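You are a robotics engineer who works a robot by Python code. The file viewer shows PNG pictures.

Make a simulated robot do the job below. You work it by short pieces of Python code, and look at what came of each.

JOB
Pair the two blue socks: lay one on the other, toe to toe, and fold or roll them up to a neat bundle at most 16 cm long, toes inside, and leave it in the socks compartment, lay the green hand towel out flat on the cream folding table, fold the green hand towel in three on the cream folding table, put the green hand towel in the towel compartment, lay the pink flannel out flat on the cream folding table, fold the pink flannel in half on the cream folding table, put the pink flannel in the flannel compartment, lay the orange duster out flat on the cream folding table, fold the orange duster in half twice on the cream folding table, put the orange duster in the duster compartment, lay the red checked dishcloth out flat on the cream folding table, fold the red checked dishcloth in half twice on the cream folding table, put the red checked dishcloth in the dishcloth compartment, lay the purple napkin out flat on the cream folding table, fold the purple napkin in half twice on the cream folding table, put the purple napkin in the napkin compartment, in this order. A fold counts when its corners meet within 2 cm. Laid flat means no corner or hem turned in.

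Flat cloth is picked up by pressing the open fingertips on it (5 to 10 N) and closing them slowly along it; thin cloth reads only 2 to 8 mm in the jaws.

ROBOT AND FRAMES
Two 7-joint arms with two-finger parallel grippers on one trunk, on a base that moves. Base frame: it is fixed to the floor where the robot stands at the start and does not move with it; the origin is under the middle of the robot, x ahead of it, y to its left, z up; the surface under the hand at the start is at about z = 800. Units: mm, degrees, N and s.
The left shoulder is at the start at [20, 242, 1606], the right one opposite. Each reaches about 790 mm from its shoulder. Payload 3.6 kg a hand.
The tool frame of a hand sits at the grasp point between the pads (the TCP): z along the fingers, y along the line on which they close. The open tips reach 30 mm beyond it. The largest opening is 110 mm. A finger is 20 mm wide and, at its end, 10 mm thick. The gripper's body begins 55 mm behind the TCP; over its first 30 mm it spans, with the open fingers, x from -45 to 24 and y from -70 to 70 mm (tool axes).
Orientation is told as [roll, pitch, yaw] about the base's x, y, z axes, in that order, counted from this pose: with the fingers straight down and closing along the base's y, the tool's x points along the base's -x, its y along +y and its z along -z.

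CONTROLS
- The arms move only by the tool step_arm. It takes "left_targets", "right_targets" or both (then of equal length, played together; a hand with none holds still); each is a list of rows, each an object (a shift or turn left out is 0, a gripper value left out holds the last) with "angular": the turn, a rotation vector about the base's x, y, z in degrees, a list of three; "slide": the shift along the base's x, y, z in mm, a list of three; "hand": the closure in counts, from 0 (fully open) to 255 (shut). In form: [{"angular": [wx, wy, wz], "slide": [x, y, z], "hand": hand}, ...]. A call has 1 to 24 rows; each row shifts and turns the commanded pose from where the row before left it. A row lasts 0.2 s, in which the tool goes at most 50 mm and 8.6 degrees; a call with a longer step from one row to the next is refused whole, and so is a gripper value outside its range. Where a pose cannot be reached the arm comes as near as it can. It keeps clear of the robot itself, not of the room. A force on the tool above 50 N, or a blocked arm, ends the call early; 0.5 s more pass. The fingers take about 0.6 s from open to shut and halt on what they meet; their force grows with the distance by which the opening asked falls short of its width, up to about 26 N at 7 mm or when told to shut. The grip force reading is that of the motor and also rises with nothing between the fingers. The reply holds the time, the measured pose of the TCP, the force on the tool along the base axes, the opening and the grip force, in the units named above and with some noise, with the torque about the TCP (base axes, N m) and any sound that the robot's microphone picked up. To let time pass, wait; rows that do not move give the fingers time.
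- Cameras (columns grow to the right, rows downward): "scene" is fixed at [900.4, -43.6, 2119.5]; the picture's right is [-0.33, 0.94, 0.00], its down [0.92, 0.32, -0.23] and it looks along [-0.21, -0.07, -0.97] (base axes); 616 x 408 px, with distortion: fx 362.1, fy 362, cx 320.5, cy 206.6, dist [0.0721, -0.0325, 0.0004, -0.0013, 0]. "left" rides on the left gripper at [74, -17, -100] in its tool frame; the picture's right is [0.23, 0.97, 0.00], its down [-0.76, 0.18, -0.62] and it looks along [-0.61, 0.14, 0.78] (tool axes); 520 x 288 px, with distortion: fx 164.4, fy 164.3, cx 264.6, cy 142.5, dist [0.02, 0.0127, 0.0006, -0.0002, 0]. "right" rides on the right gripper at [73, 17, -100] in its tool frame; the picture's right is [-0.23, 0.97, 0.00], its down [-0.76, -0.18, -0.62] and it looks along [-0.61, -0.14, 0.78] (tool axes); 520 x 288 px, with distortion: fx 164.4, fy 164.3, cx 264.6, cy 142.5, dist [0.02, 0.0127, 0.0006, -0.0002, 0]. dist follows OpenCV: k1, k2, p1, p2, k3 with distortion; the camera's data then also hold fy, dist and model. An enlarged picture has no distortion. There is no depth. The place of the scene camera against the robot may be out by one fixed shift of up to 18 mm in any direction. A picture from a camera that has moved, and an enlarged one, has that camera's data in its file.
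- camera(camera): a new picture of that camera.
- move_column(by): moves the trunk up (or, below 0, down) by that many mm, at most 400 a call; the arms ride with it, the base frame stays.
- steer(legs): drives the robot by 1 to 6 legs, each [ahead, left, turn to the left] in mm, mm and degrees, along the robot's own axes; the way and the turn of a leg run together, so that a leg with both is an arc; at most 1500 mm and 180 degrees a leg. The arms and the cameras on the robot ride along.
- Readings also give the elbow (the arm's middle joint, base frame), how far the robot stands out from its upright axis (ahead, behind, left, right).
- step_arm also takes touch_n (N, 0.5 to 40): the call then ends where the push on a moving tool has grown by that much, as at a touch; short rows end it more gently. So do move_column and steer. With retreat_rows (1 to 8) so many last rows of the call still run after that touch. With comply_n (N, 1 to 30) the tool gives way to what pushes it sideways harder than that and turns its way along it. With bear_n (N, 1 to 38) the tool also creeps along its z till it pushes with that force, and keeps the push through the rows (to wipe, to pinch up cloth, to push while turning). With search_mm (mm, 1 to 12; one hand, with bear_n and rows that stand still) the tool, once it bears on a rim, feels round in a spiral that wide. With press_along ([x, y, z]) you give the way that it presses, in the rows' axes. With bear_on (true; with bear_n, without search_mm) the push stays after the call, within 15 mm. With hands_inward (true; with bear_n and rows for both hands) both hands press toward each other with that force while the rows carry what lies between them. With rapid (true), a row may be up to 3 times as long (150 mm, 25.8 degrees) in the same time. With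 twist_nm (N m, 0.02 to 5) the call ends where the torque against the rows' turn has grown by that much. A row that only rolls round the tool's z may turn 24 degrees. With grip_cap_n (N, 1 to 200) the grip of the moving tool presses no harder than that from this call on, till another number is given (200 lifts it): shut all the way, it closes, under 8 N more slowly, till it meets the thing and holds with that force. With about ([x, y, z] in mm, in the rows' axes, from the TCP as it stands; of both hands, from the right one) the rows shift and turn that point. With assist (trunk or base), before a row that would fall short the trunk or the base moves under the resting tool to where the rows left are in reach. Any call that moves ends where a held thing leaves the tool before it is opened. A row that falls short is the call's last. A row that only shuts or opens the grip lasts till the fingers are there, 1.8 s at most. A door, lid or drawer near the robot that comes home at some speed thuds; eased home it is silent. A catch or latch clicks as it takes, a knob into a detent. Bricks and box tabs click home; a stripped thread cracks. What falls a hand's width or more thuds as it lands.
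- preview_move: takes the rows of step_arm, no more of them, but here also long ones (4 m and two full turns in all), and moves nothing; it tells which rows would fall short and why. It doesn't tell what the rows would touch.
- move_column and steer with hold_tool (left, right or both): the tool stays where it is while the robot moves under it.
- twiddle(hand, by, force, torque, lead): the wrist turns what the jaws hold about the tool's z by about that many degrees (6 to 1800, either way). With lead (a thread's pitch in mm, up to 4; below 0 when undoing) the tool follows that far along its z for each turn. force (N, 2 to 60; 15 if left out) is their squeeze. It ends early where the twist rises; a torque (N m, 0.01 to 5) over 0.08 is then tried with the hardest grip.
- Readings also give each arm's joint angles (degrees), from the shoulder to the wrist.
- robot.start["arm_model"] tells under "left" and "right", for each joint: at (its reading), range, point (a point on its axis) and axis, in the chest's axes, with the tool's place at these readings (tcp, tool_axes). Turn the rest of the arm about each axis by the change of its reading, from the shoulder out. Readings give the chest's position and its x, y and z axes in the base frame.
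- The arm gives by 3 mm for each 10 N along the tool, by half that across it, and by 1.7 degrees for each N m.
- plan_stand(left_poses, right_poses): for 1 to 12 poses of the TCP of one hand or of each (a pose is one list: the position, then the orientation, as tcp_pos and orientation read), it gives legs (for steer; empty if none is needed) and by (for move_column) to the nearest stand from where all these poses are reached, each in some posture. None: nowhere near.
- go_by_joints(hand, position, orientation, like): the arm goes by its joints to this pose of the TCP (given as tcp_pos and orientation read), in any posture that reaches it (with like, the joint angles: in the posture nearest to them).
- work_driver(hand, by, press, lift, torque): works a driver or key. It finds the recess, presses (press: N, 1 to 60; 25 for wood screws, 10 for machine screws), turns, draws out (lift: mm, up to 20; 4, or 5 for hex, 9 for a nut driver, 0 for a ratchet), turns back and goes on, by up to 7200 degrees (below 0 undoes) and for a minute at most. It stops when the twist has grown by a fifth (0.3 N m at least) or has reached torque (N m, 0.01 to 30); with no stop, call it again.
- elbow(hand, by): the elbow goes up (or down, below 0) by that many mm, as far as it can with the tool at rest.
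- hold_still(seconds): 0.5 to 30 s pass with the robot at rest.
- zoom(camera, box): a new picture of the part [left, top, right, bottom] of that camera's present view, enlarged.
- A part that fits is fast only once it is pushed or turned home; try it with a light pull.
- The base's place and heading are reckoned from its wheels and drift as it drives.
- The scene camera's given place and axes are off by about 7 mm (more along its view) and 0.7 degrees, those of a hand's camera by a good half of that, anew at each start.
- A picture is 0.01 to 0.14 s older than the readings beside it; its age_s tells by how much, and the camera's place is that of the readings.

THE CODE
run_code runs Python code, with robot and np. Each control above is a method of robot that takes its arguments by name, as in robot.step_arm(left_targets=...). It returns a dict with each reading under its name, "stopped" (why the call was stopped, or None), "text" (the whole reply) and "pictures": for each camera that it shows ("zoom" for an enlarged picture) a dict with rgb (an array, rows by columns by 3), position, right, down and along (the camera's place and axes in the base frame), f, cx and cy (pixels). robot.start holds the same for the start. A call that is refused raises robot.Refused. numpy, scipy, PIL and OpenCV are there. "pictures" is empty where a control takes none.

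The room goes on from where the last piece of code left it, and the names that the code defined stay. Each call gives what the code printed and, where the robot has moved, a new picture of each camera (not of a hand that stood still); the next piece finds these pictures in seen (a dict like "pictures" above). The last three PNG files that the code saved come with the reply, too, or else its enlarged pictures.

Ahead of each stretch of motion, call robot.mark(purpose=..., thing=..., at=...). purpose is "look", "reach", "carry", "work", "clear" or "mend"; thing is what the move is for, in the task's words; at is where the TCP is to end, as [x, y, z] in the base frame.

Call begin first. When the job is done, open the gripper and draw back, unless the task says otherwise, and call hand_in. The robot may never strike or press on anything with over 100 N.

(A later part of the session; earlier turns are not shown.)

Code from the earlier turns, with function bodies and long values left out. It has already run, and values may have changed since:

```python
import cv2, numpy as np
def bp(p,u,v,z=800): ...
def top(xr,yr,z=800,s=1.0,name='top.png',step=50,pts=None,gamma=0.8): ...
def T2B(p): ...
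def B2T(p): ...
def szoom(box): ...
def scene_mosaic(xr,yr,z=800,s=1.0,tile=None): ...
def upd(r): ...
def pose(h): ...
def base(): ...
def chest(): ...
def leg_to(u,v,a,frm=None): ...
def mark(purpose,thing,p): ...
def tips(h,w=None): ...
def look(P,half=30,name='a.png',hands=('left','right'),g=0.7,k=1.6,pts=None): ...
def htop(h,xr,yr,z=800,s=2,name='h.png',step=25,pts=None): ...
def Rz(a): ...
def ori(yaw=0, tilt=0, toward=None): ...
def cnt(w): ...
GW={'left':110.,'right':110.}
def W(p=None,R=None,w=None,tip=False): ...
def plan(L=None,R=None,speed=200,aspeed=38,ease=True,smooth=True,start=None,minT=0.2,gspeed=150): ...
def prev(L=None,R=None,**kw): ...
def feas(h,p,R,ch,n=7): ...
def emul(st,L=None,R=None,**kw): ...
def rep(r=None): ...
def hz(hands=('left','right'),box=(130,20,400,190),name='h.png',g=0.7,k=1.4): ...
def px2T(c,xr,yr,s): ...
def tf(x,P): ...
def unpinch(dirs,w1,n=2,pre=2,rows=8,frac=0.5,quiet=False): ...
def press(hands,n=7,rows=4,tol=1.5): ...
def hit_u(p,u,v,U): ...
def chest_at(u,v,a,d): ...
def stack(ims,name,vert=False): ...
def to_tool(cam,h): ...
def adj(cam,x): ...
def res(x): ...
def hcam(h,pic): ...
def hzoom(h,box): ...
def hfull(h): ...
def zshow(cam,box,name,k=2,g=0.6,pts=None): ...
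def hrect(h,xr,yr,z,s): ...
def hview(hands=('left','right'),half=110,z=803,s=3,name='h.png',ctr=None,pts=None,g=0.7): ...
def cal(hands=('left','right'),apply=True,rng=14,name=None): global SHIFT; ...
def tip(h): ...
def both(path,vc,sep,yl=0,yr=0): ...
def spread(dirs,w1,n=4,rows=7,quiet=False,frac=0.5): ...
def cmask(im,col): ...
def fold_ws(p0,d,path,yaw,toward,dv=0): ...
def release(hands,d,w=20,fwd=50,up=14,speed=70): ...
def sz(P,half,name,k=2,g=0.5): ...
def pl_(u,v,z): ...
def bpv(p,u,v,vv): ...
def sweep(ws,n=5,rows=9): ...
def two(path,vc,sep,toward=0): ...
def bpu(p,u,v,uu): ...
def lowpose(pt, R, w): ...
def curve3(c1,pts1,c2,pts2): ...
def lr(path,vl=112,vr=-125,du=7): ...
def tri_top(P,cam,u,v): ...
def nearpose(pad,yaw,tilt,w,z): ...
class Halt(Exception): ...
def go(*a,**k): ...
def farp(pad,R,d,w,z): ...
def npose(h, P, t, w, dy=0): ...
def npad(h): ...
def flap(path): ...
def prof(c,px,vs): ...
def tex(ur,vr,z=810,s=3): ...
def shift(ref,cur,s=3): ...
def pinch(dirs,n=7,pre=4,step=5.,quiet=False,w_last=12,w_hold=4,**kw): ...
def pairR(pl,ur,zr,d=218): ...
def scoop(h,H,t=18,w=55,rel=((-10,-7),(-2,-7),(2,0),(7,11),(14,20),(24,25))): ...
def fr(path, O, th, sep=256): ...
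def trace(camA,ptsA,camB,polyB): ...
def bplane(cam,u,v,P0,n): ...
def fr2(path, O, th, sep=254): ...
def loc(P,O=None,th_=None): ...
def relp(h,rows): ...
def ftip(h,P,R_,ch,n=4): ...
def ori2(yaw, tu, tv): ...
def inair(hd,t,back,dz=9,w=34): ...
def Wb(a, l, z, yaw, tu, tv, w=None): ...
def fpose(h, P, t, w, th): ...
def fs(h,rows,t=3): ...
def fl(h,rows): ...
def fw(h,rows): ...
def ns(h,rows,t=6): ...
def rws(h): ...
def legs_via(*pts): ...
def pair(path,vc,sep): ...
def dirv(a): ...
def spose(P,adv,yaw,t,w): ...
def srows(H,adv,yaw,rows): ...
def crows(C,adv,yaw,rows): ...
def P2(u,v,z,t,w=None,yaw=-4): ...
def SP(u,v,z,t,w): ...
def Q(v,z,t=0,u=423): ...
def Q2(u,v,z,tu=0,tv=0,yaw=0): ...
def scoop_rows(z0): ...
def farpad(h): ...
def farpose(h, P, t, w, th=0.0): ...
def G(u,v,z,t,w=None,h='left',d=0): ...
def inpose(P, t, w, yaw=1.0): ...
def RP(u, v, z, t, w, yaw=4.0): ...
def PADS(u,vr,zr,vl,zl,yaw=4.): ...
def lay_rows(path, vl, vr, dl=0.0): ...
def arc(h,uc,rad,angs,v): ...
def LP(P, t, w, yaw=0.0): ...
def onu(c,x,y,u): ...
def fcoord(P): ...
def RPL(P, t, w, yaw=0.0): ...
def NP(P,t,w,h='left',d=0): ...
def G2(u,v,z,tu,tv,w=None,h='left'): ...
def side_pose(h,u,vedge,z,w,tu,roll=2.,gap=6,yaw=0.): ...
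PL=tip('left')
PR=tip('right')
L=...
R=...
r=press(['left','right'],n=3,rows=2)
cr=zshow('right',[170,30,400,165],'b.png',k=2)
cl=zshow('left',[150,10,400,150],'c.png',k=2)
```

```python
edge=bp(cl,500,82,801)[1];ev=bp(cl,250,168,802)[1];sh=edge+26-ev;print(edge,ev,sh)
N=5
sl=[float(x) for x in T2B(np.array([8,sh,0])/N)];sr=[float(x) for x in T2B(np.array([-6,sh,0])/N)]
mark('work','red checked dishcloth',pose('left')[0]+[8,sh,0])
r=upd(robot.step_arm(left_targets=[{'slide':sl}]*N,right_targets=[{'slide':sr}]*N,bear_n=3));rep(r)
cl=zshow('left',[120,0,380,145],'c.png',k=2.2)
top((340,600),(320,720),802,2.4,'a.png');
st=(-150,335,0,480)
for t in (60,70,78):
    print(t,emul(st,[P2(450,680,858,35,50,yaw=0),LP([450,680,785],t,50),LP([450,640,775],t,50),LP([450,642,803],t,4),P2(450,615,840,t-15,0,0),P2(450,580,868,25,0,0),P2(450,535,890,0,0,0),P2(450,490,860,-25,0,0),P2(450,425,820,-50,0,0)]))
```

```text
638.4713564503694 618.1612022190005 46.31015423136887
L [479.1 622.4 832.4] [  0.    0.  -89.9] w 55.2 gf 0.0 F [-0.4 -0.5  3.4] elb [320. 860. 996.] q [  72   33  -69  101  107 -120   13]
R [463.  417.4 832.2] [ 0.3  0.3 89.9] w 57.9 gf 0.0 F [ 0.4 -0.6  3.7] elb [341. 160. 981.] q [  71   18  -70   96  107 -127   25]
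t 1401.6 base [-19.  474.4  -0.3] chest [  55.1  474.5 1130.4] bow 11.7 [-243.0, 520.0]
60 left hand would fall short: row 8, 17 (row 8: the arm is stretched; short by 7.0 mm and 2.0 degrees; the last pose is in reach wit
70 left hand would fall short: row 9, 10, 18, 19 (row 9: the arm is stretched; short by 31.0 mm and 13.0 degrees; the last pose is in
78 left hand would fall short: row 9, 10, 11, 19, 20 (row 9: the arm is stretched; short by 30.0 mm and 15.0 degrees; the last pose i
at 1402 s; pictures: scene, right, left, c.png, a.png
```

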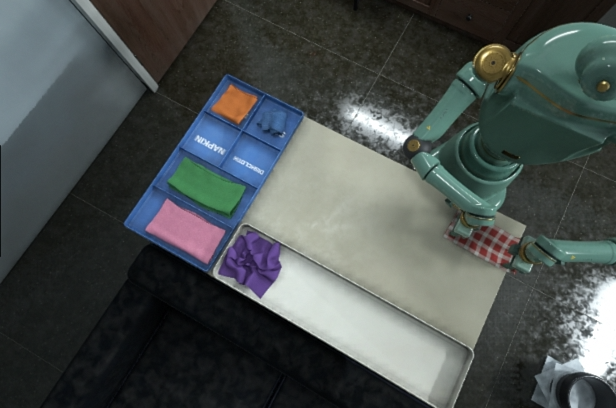

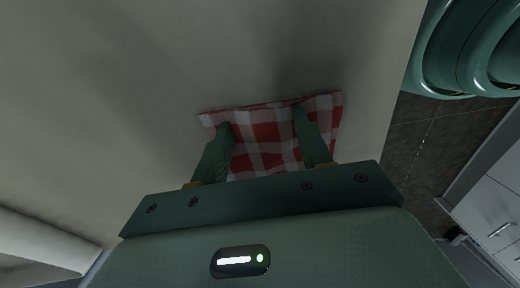

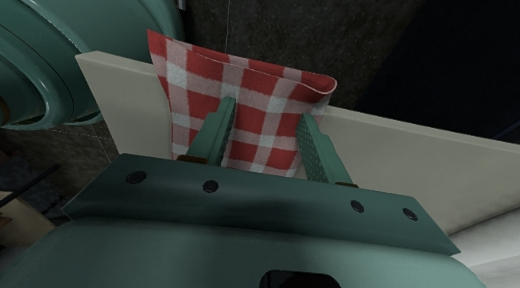

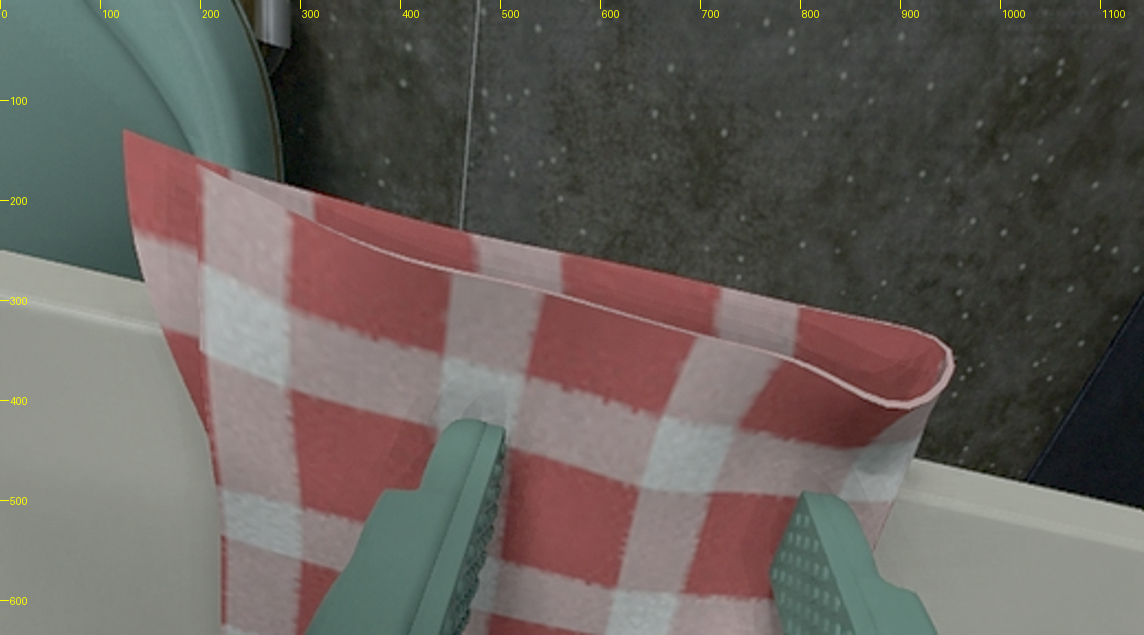

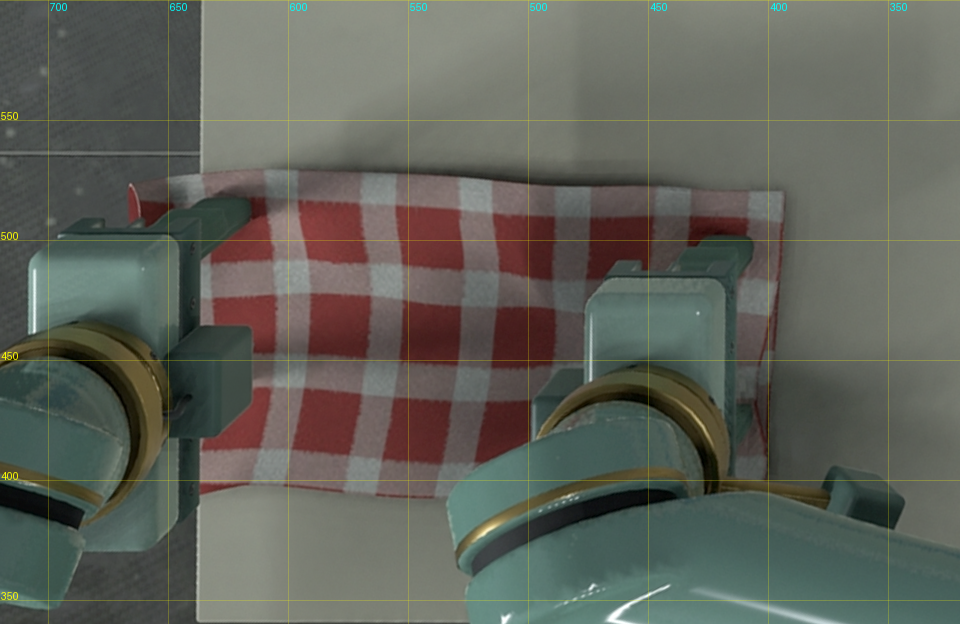

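```python
def fold2path(t,yaw=0,U=452):
    return [P2(U,678,850,35,50,yaw=0),LP([U,668,781],t,50,yaw),LP([U,641,776],t,50,yaw),LP([U,642,803],t,4,yaw),P2(U,615,840,t-18,0,0),P2(U,580,868,25,0,0),P2(U,535,890,0,0,0),P2(U,490,860,-25,0,0),P2(U,425,820,-45,0,0),P2(U,385,830,-40,0,0)]
front=[G(400,462,830,0),G(330,450,850,35,50),NP([305,445,785],72,50),NP([346,445,775],72,50),NP([345,445,803],72,4),G(380,445,880,45,0),G(425,445,990,12,0)]
for st in [(-150,380,0,480),(-120,350,0,480),(-120,390,0,480),(-90,340,0,480),(-90,380,0,480),(-60,380,0,480),(-110,370,10,480)]:
    print(st,[emul(st,fold2path(t))[27:70] or 'ok' for t in (62,70)],emul(st,front)[:90])
```

```text
(-150, 380, 0, 480) [' row 17, 18 (row 17: the arm would meet the', ' row 9, 10, 18, 19 (row 9: the arm is stret'] ok
(-120, 350, 0, 480) [' row 17, 18 (row 17: the arm would meet the', ' row 18, 19 (row 18: the arm would meet the'] ok
(-120, 390, 0, 480) [' row 16, 17, 18 (row 16: the arm would meet', ' row 17, 18, 19 (row 17: the arm would meet'] left hand would fall short: row 11, 12 (row 11: the arm would meet the robot's body; short
(-90, 340, 0, 480) [' row 16, 17, 18 (row 16: the arm would meet', ' row 17, 18, 19 (row 17: the arm would meet'] left hand would fall short: row 10, 11 (row 10: the arm would meet the robot's body; short
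(-90, 380, 0, 480) [' row 16, 17, 18 (row 16: the arm would meet', ' row 17, 18, 19 (row 17: the arm would meet'] left hand would fall short: row 9, 10, 11, 12 (row 9: the arm would meet the robot's body;
(-60, 380, 0, 480) [' row 16, 17, 18 (row 16: the arm would meet', ' row 17, 18, 19 (row 17: the arm would meet'] left hand would fall short: row 9, 10, 11, 12, 24 (row 9: the arm would meet the robot's b
(-110, 370, 10, 480) [' row 15, 16, 17 (row 15: the arm would meet', ' row 9, 16, 17, 18 (row 9: the arm is stret'] left hand would fall short: row 2, 3, 4, 5, 6, 7, 8, 9, 10, 11, 12, 13, 14, 15 (row 2: the
at 1402 s; pictures: scene
```

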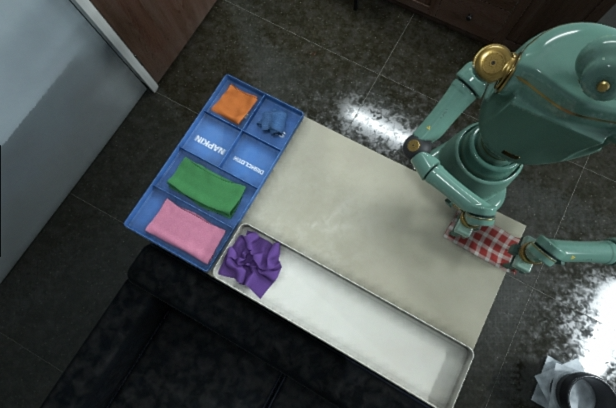

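```python
import linecache
print(tip('left'),tip('right'),base(),GW)
```

```text
[479.1 622.4 802.4] [462.9 417.2 802.2] [-19.  474.4  -0.3] {'left': 55.99999999999999, 'right': 57.99999999999999}
at 1402 s; pictures: none, as the robot has not moved
```

```python
top((320,900),(-680,720),801,1.0,'all.png');
top((330,600),(350,720),803,3.0,'top.png');
```

```text
at 1402 s; pictures: all.png, top.png
```

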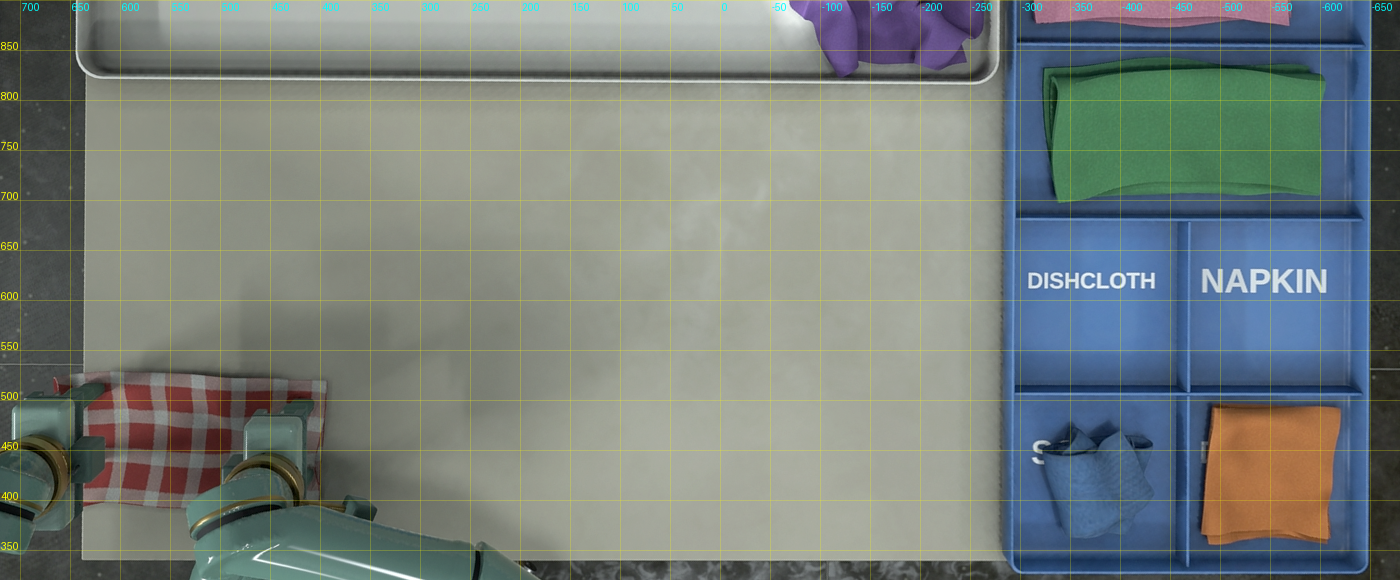

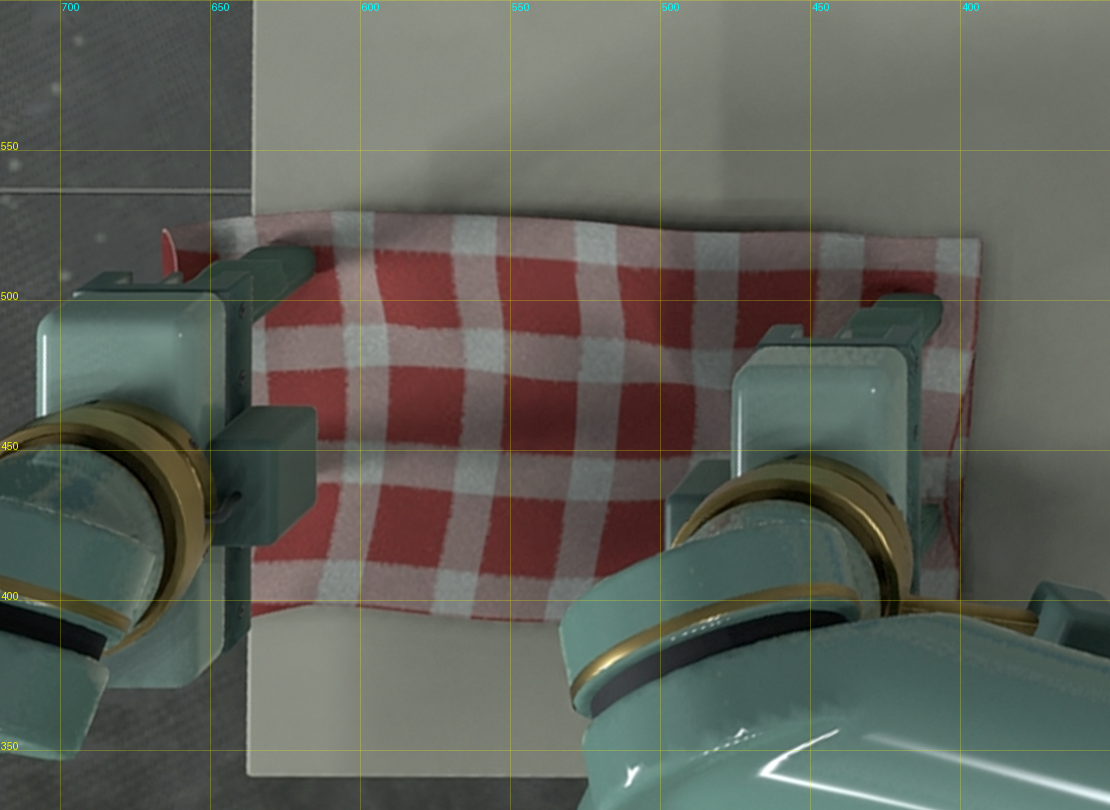

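```python
pl=tip('left');pr=tip('right')
L=[W(pl+[0,0,20],ori(-90,0,0),54,tip=True),W([455,645,852],ori(-45,14,-90),52,tip=True),P2(448,675,858,35,50,yaw=0)]
R=[W(pr+[0,0,20],ori(90,0,0),56,tip=True),W([430,370,865],ori(90,5,0),48,tip=True),W([420,290,900],ori(90,10,0),40,tip=True)]
print(prev(L,R)[1][:300])
mark('reach','red checked dishcloth',L[-1][0])
go(L,R,speed=150,quiet=True)
r=upd(robot.steer(legs=[leg_to(-150,332,0,frm=base())],hold_tool='left'));rep(r)
top((340,600),(320,720),802,2.6,'a.png');
cl=zshow('left',[120,0,420,190],'c.png',k=2)
```

```text
every row is in reach
L [448.8 689.9 881.9] [-35.    0.1   0.2] w 50.5 gf 0.0 F [ 0.2  0.2 -0.5] elb [ 162.  783. 1043.] q [  76   46  -56   54  138 -110   38]
R [287.6 147.  929.3] [-10.3   0.1  90.8] w 40.9 gf 0.0 F [ 0.8 -0.5 -0.2] elb [ 167. -118. 1042.] q [  78   46  -65  129  118 -130   31]
t 1410.1 base [-151.7  331.3    0.2] chest [ -74.5  327.9 1131.2] bow 11.7 [-244.0, 519.0]
at 1410 s; pictures: scene, right, left, a.png, c.png
```

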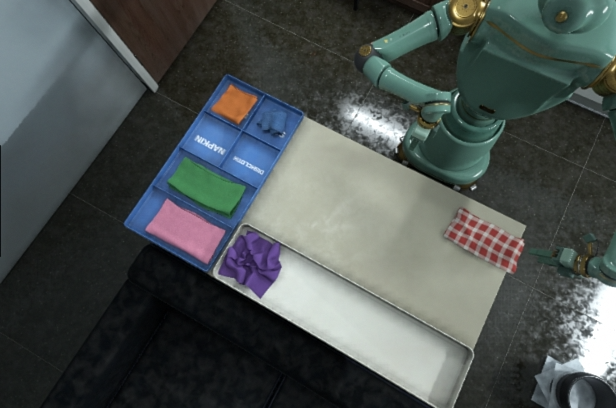

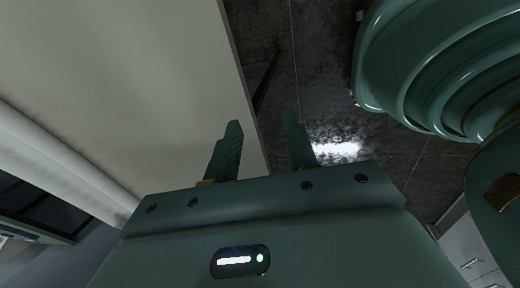

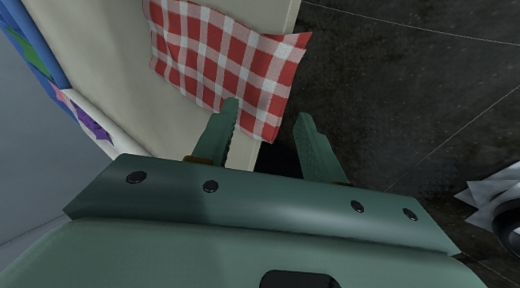

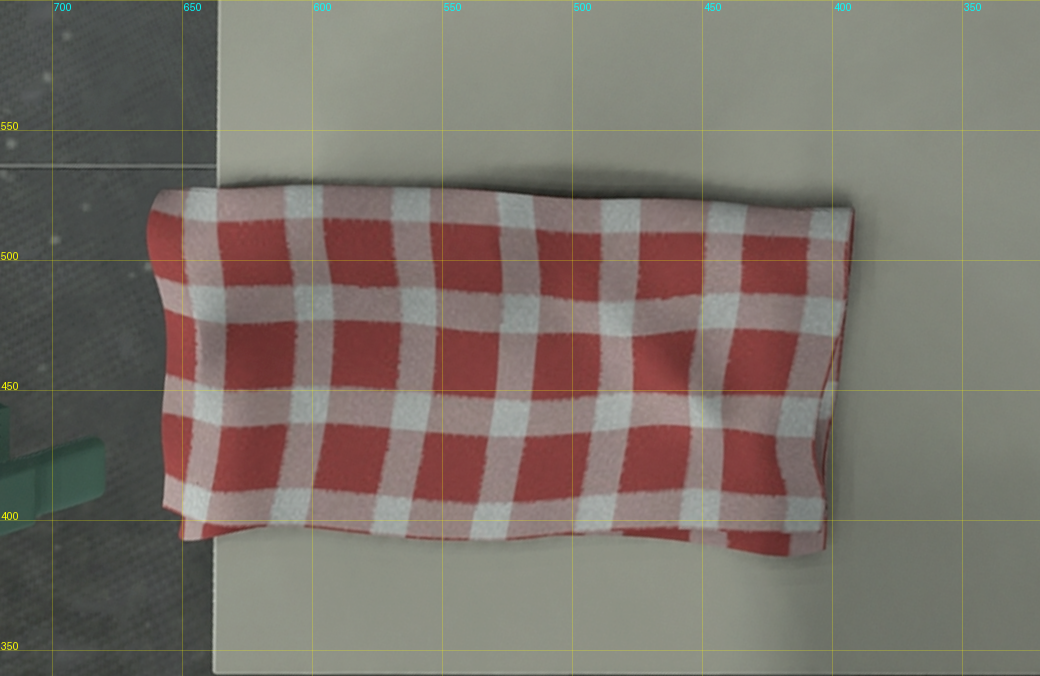

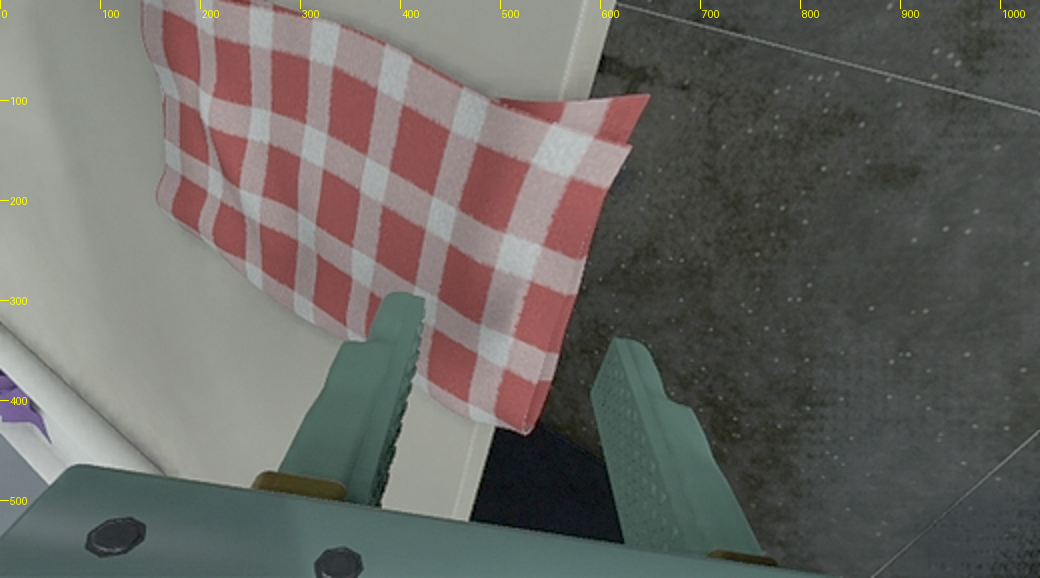

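```python
print(cl['position'])
for p in [(590,0),(570,75),(470,440),(448,515)]: print('top edge',bp(cl,*p,801))
for p in [(617,0),(598,85),(493,435),(470,515)]: print('low edge',bp(cl,*p,783))
print('bottom corner',tri_top([392,651,803],cl,650,94))
print('top corner',tri_top([405,657,803],cl,631,146))
print('spine corner',tri_top([515,663,803],cl,527,433))
for z in (795,803,810): print(z,bp(cl,650,94,z),bp(cl,631,146,z),bp(cl,527,433,z),bp(cl,580,290,z))
print(bp(cl,157,195,805),bp(cl,143,15,803))
cs=sz([450,650,800],20,'a.png',g=0.7)
c2=zshow('left',[0,0,260,160],'c.png',k=2)
```

```text
[379.8 726.6 971.8]
top edge [368.  635.4 801. ]
top edge [386.3 635.2 801. ]
top edge [539.3 632.2 801. ]
top edge [597.1 630.2 801. ]
low edge [365.2 635.  783. ]
low edge [387.3 636.8 783. ]
low edge [544.1 634.9 783. ]
low edge [607.7 634.7 783. ]
bottom corner (array([385.5, 657.4, 787.4]), 0.4)
top corner (array([400.5, 660.2, 794.2]), 1.3)
spine corner (array([514.8, 661.7, 804.1]), 1.0)
795 [384.9 660.1 795. ] [399.3 659.7 795. ] [521.3 657.4 795. ] [448.8 659.2 795. ]
803 [384.7 663.1 803. ] [398.4 662.8 803. ] [514.9 660.5 803. ] [445.7 662.3 803. ]
810 [384.5 665.7 810. ] [397.6 665.4 810. ] [509.3 663.3 810. ] [443. 665. 810.]
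[507.3 379.7 805. ] [416.6 393.2 803. ]
at 1410 s; pictures: a.png, c.png
```

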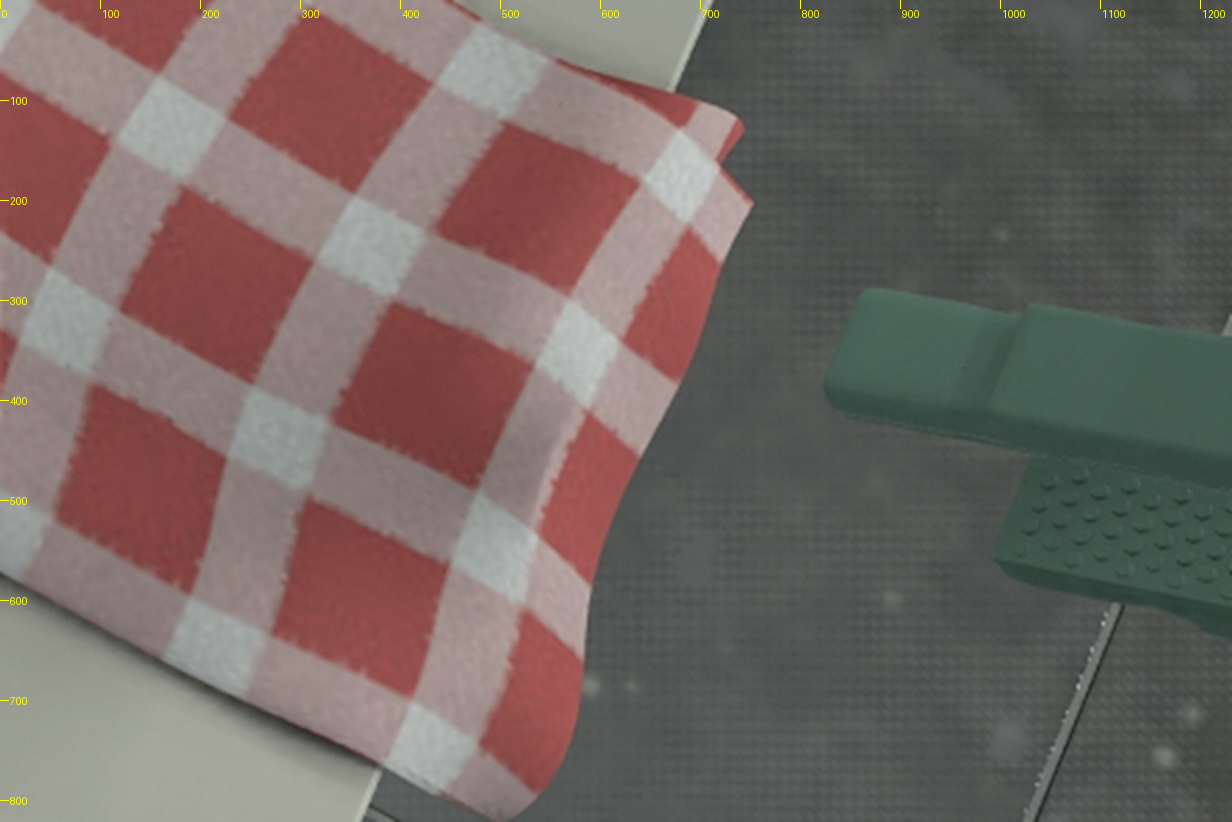

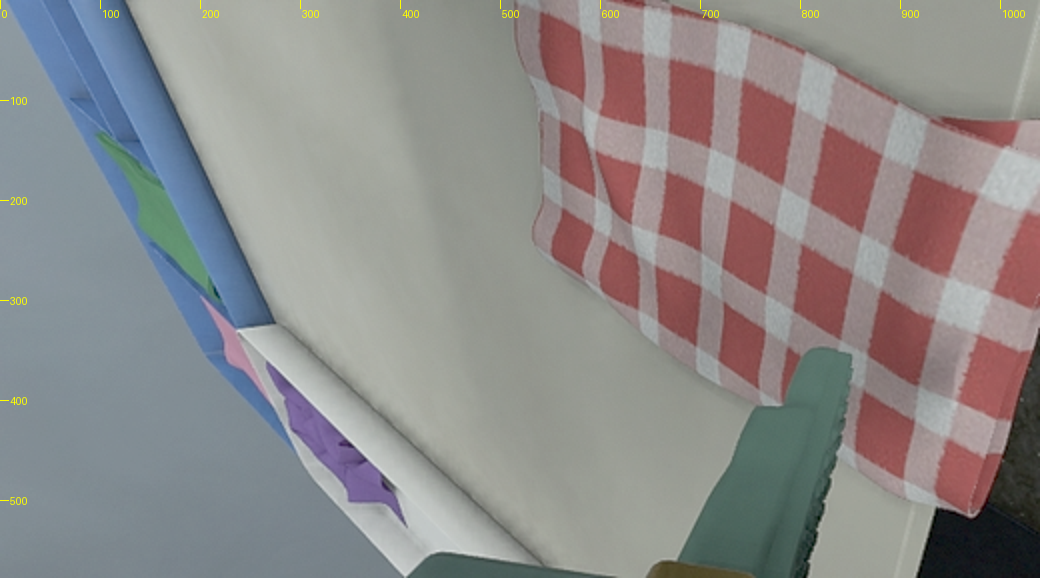

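```python
U2=446
L=[LP([U2,681,803],48,56),LP([U2,668,776],50,60),LP([U2,640.5,773],50,60)]
print(prev(L,None)[1][:200])
mark('reach','red checked dishcloth',L[-1][0])
go(L,None,speed=90)
print(tips('left')[:,:2].mean(1))
cl=zshow('left',[170,20,400,170],'c.png',k=2.3)
cs=sz([450,645,800],20,'a.png',g=0.7)
```

```text
every row is in reach
L [446.3 642.5 815.3] [-49.9   0.   -0.1] w 62.2 gf 0.1 F [ 0.1 -0.4 -1.7] elb [165. 748. 993.] q [  67   39  -50   44  143 -105   24]
R [286.5 147.3 929.2] [-10.3   0.1  90.8] w 40.9 gf 0.0 F [-1.   0.5 -1. ] elb [ 167. -118. 1042.] q [  78   46  -65  129  118 -130   31]
t 1412.0 base [-151.6  331.4    0.2] chest [ -75.5  328.3 1130.2] bow 11.7 [-244.0, 519.0]
[[446.2 599.5 819.8]
 [446.3 639.6 772.2]]
at 1412 s; pictures: scene, left, c.png, a.png
```

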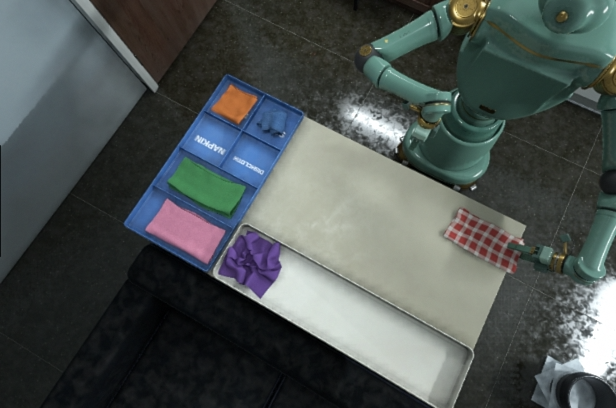

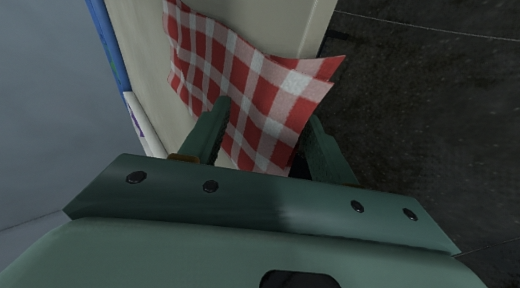

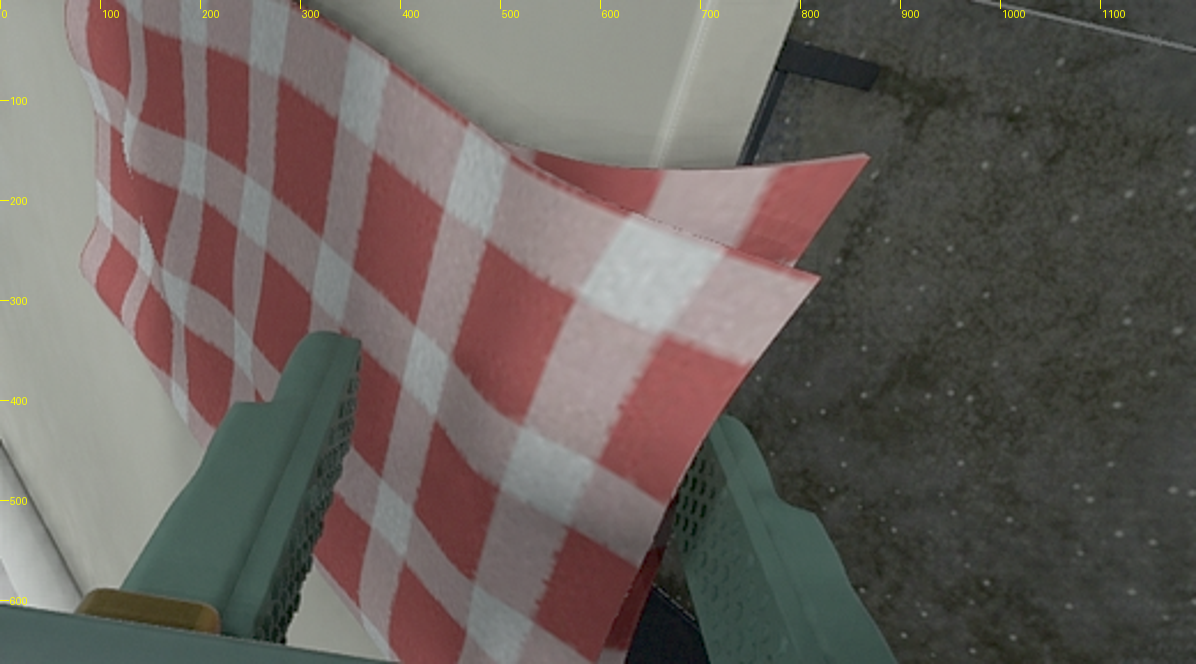

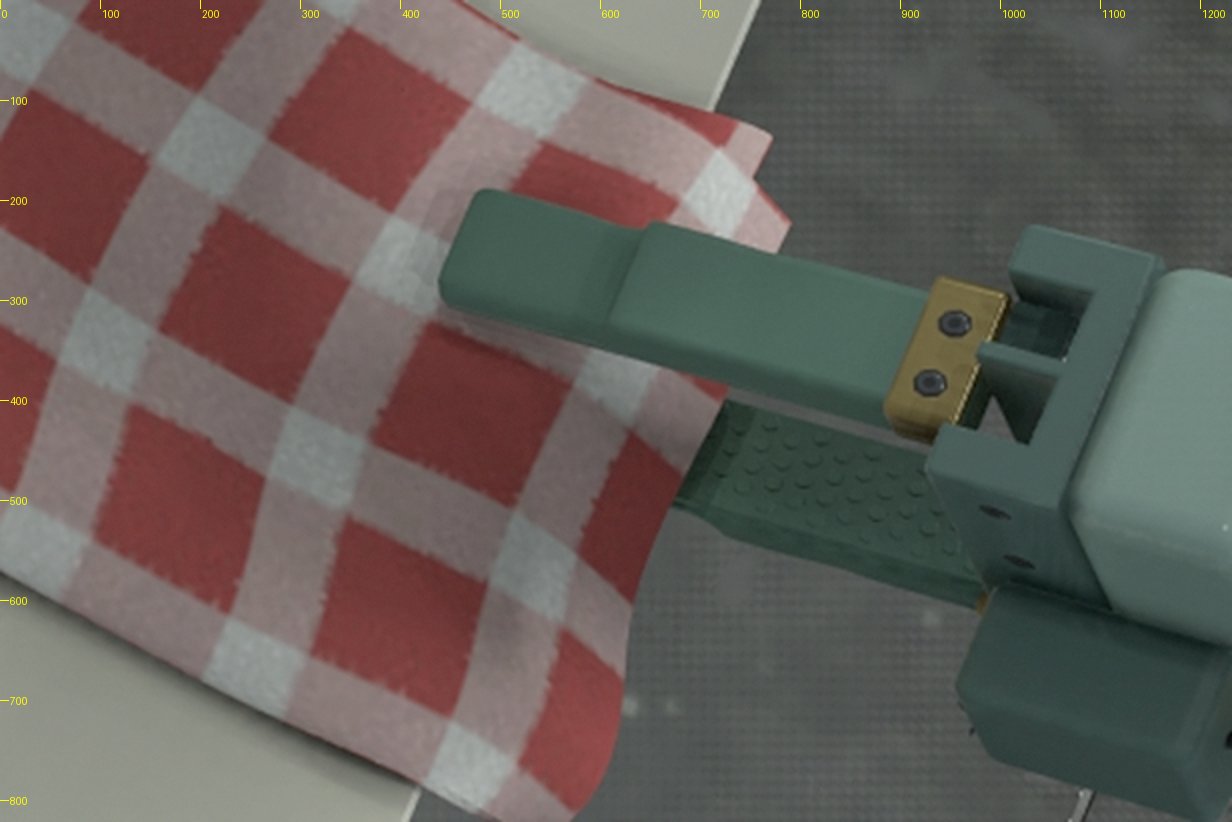

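```python
L=[LP([U2,640,789],50,46),LP([U2,639.5,799],50,26),LP([U2,638.5,804],50,9)]
mark('work','red checked dishcloth',L[-1][0])
go(L,None,speed=50,quiet=True)
s=[float(x) for x in T2B(np.array([0,0.64,-0.77])*1.5)]
r=upd(robot.step_arm(left_targets=[{'hand':255,'slide':s},{'hand':255},{'hand':255}]));GW['left']=0;rep(r)
print(tip('left'))
cl=zshow('left',[170,20,400,170],'c.png',k=2.3)
top((340,600),(320,720),802,2.6,'a.png');
```

```text
L [446.6 659.9 827. ] [-50.7   0.    0.2] w 3.6 gf 25.9 F [0.2 0.2 2.5] elb [ 164.  751. 1004.] q [  68   39  -49   40  146 -109   25]
R [286.3 146.9 929.3] [-10.3   0.1  90.8] w 40.9 gf 0.0 F [ 0.5  0.2 -0.1] elb [ 167. -118. 1042.] q [  78   46  -65  129  118 -130   31]
t 1414.6 base [-151.6  331.4    0.2] chest [ -75.6  328.  1130.2] bow 11.7 [-244.0, 519.0]
[446.7 636.7 808. ]
at 1415 s; pictures: scene, left, c.png, a.png
```

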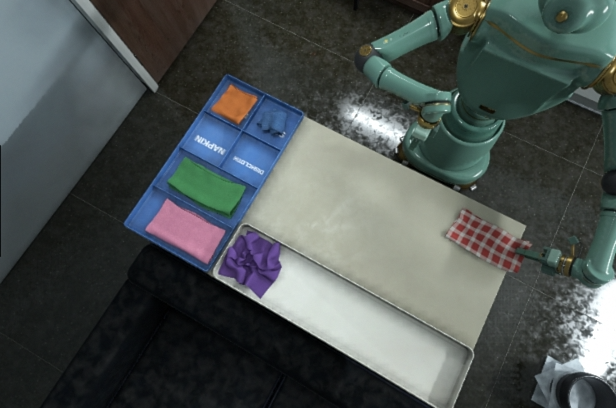

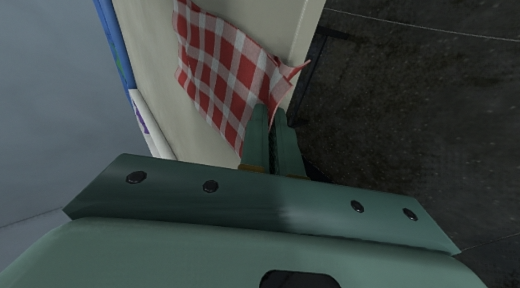

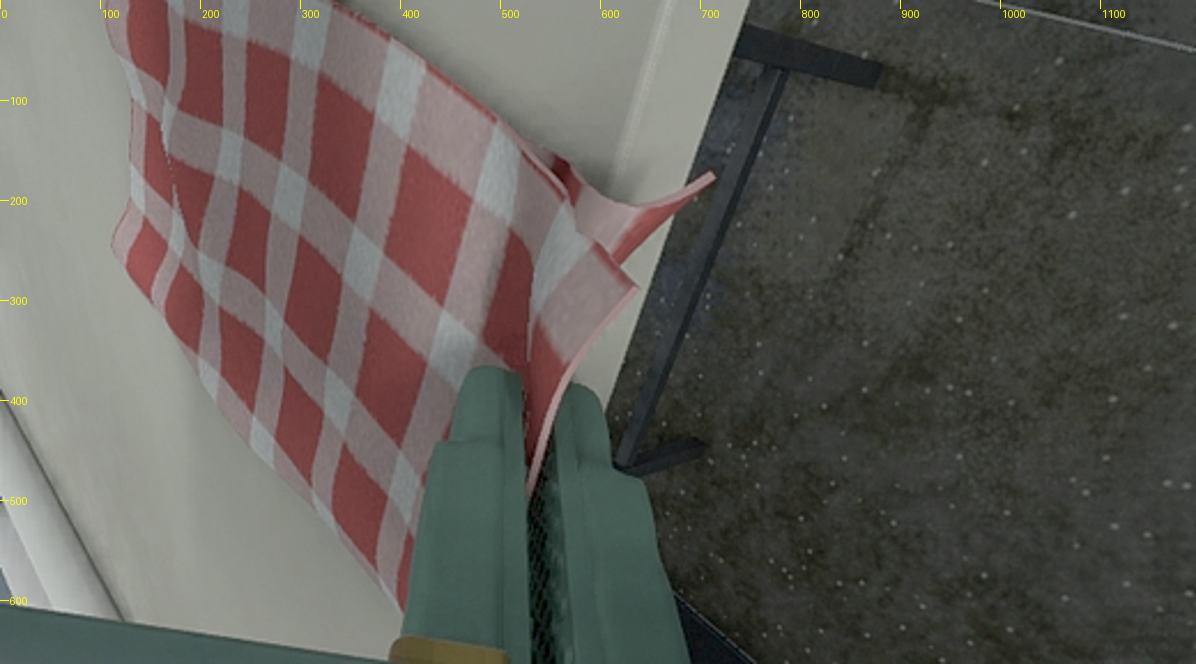

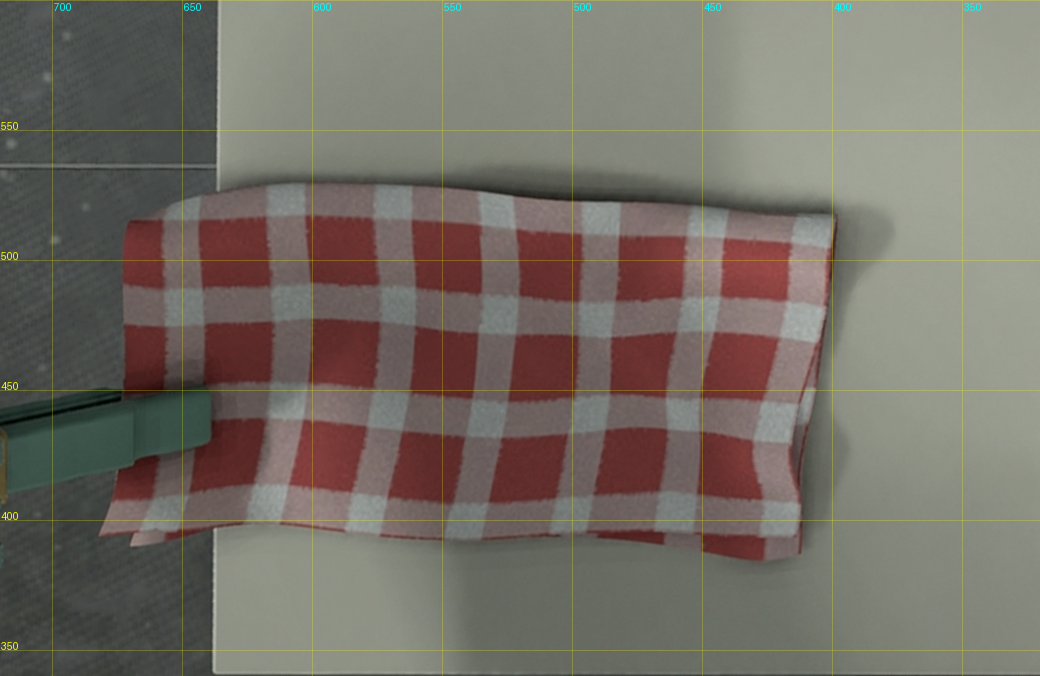

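```python
L=[P2(U2,615,834,40,None,0),P2(U2,578,866,22,None,0),P2(U2,538,886,2,None,0),P2(U2,503,869,-15,None,0)]
print(prev(L,None)[1][:200])
mark('work','red checked dishcloth',P2(U2,437,823,-42,None,0)[0])
try: go(L,None,speed=80)
except Halt as ex: print('halt',ex)
cl=zshow('left',[150,0,420,180],'c.png',k=2.2)
top((340,600),(320,720),802,2.6,'a.png');
```

```text
every row is in reach
L [444.8 496.  896.2] [15.5  0.1  0.2] w 3.6 gf 26.2 F [ 0.9 -0.3  0.5] elb [ 245.  654. 1092.] q [  95   20  -87   72  118 -125   95]
R [286.6 147.3 929.2] [-10.3   0.1  90.8] w 40.9 gf 0.2 F [ 0.1 -0.3  0.6] elb [ 167. -118. 1042.] q [  78   46  -65  129  118 -130   31]
t 1417.7 base [-151.6  331.4    0.2] chest [ -75.4  328.2 1130.1] bow 11.7 [-244.0, 519.0]
at 1418 s; pictures: scene, left, c.png, a.png
```

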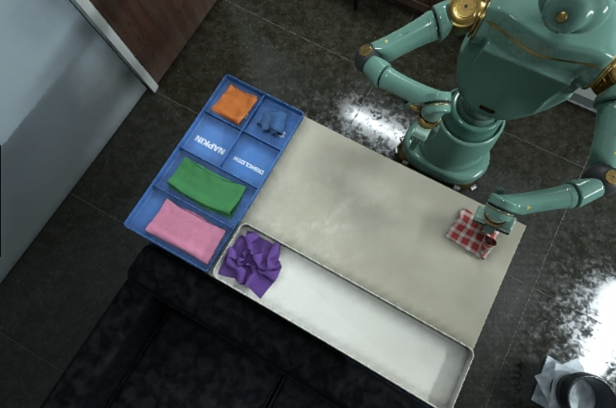

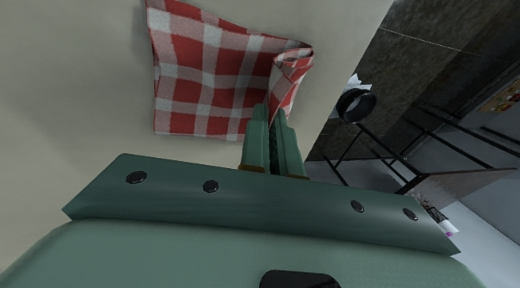

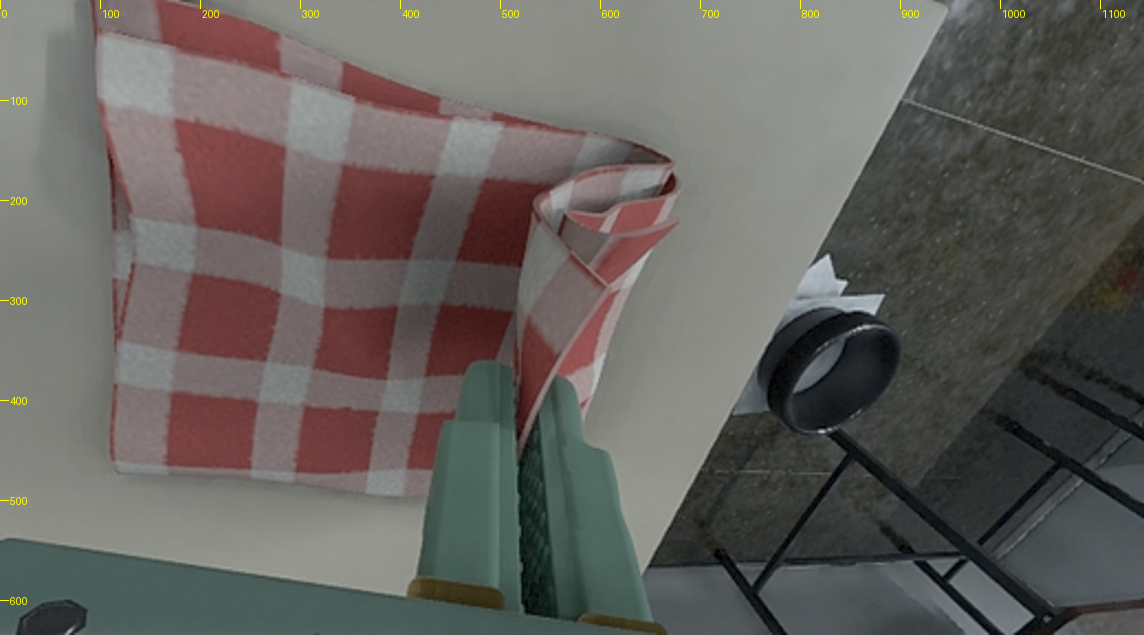

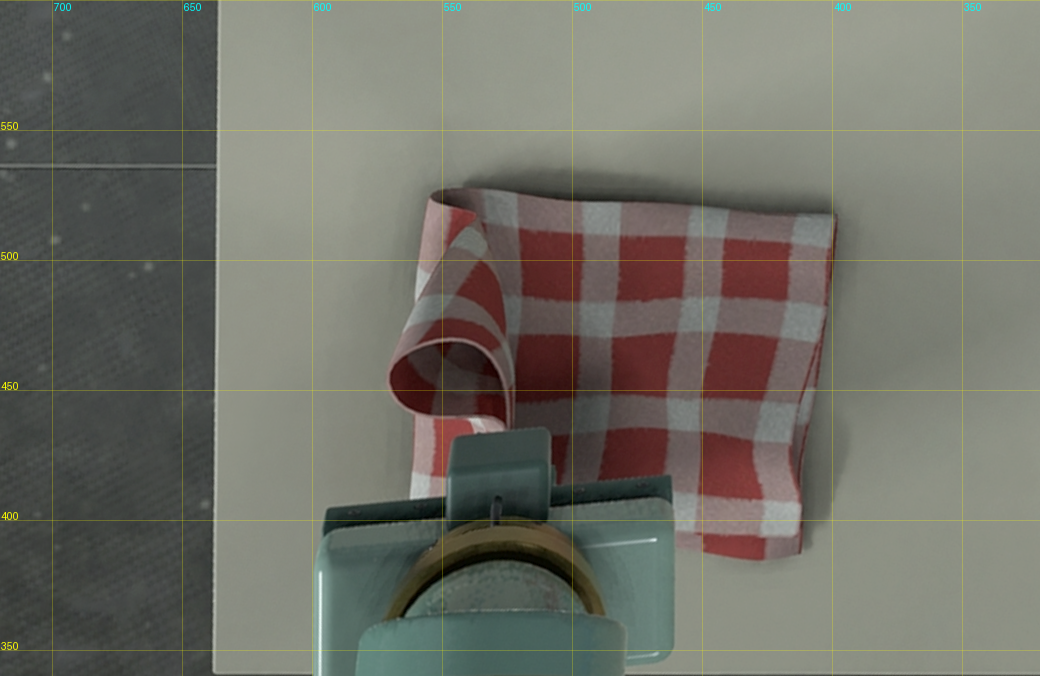

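```python
L=[P2(U2+2,470,845,-30,None,0),P2(U2+3,452,832,-38,None,0)]
print(prev(L,None)[1][:200])
try: go(L,None,speed=60)
except Halt as ex: print('halt',ex)
cl=zshow('left',[150,0,420,180],'c.png',k=2.2)
top((340,600),(320,720),802,2.6,'a.png');
```

```text
every row is in reach
L [447.9 434.1 855.9] [37.9 -0.1 -0.2] w 3.6 gf 26.1 F [-1.  -0.2 -0.4] elb [ 248.  515. 1071.] q [  92   -5 -100   45  116 -135  100]
R [286.5 147.3 929.3] [-10.3   0.1  90.8] w 40.9 gf 0.1 F [ 0.   0.4 -0.2] elb [ 167. -118. 1042.] q [  78   46  -65  129  118 -130   31]
t 1420.0 base [-151.6  331.4    0.2] chest [ -75.4  328.2 1130.2] bow 11.7 [-244.0, 519.0]
at 1420 s; pictures: scene, left, c.png, a.png
```

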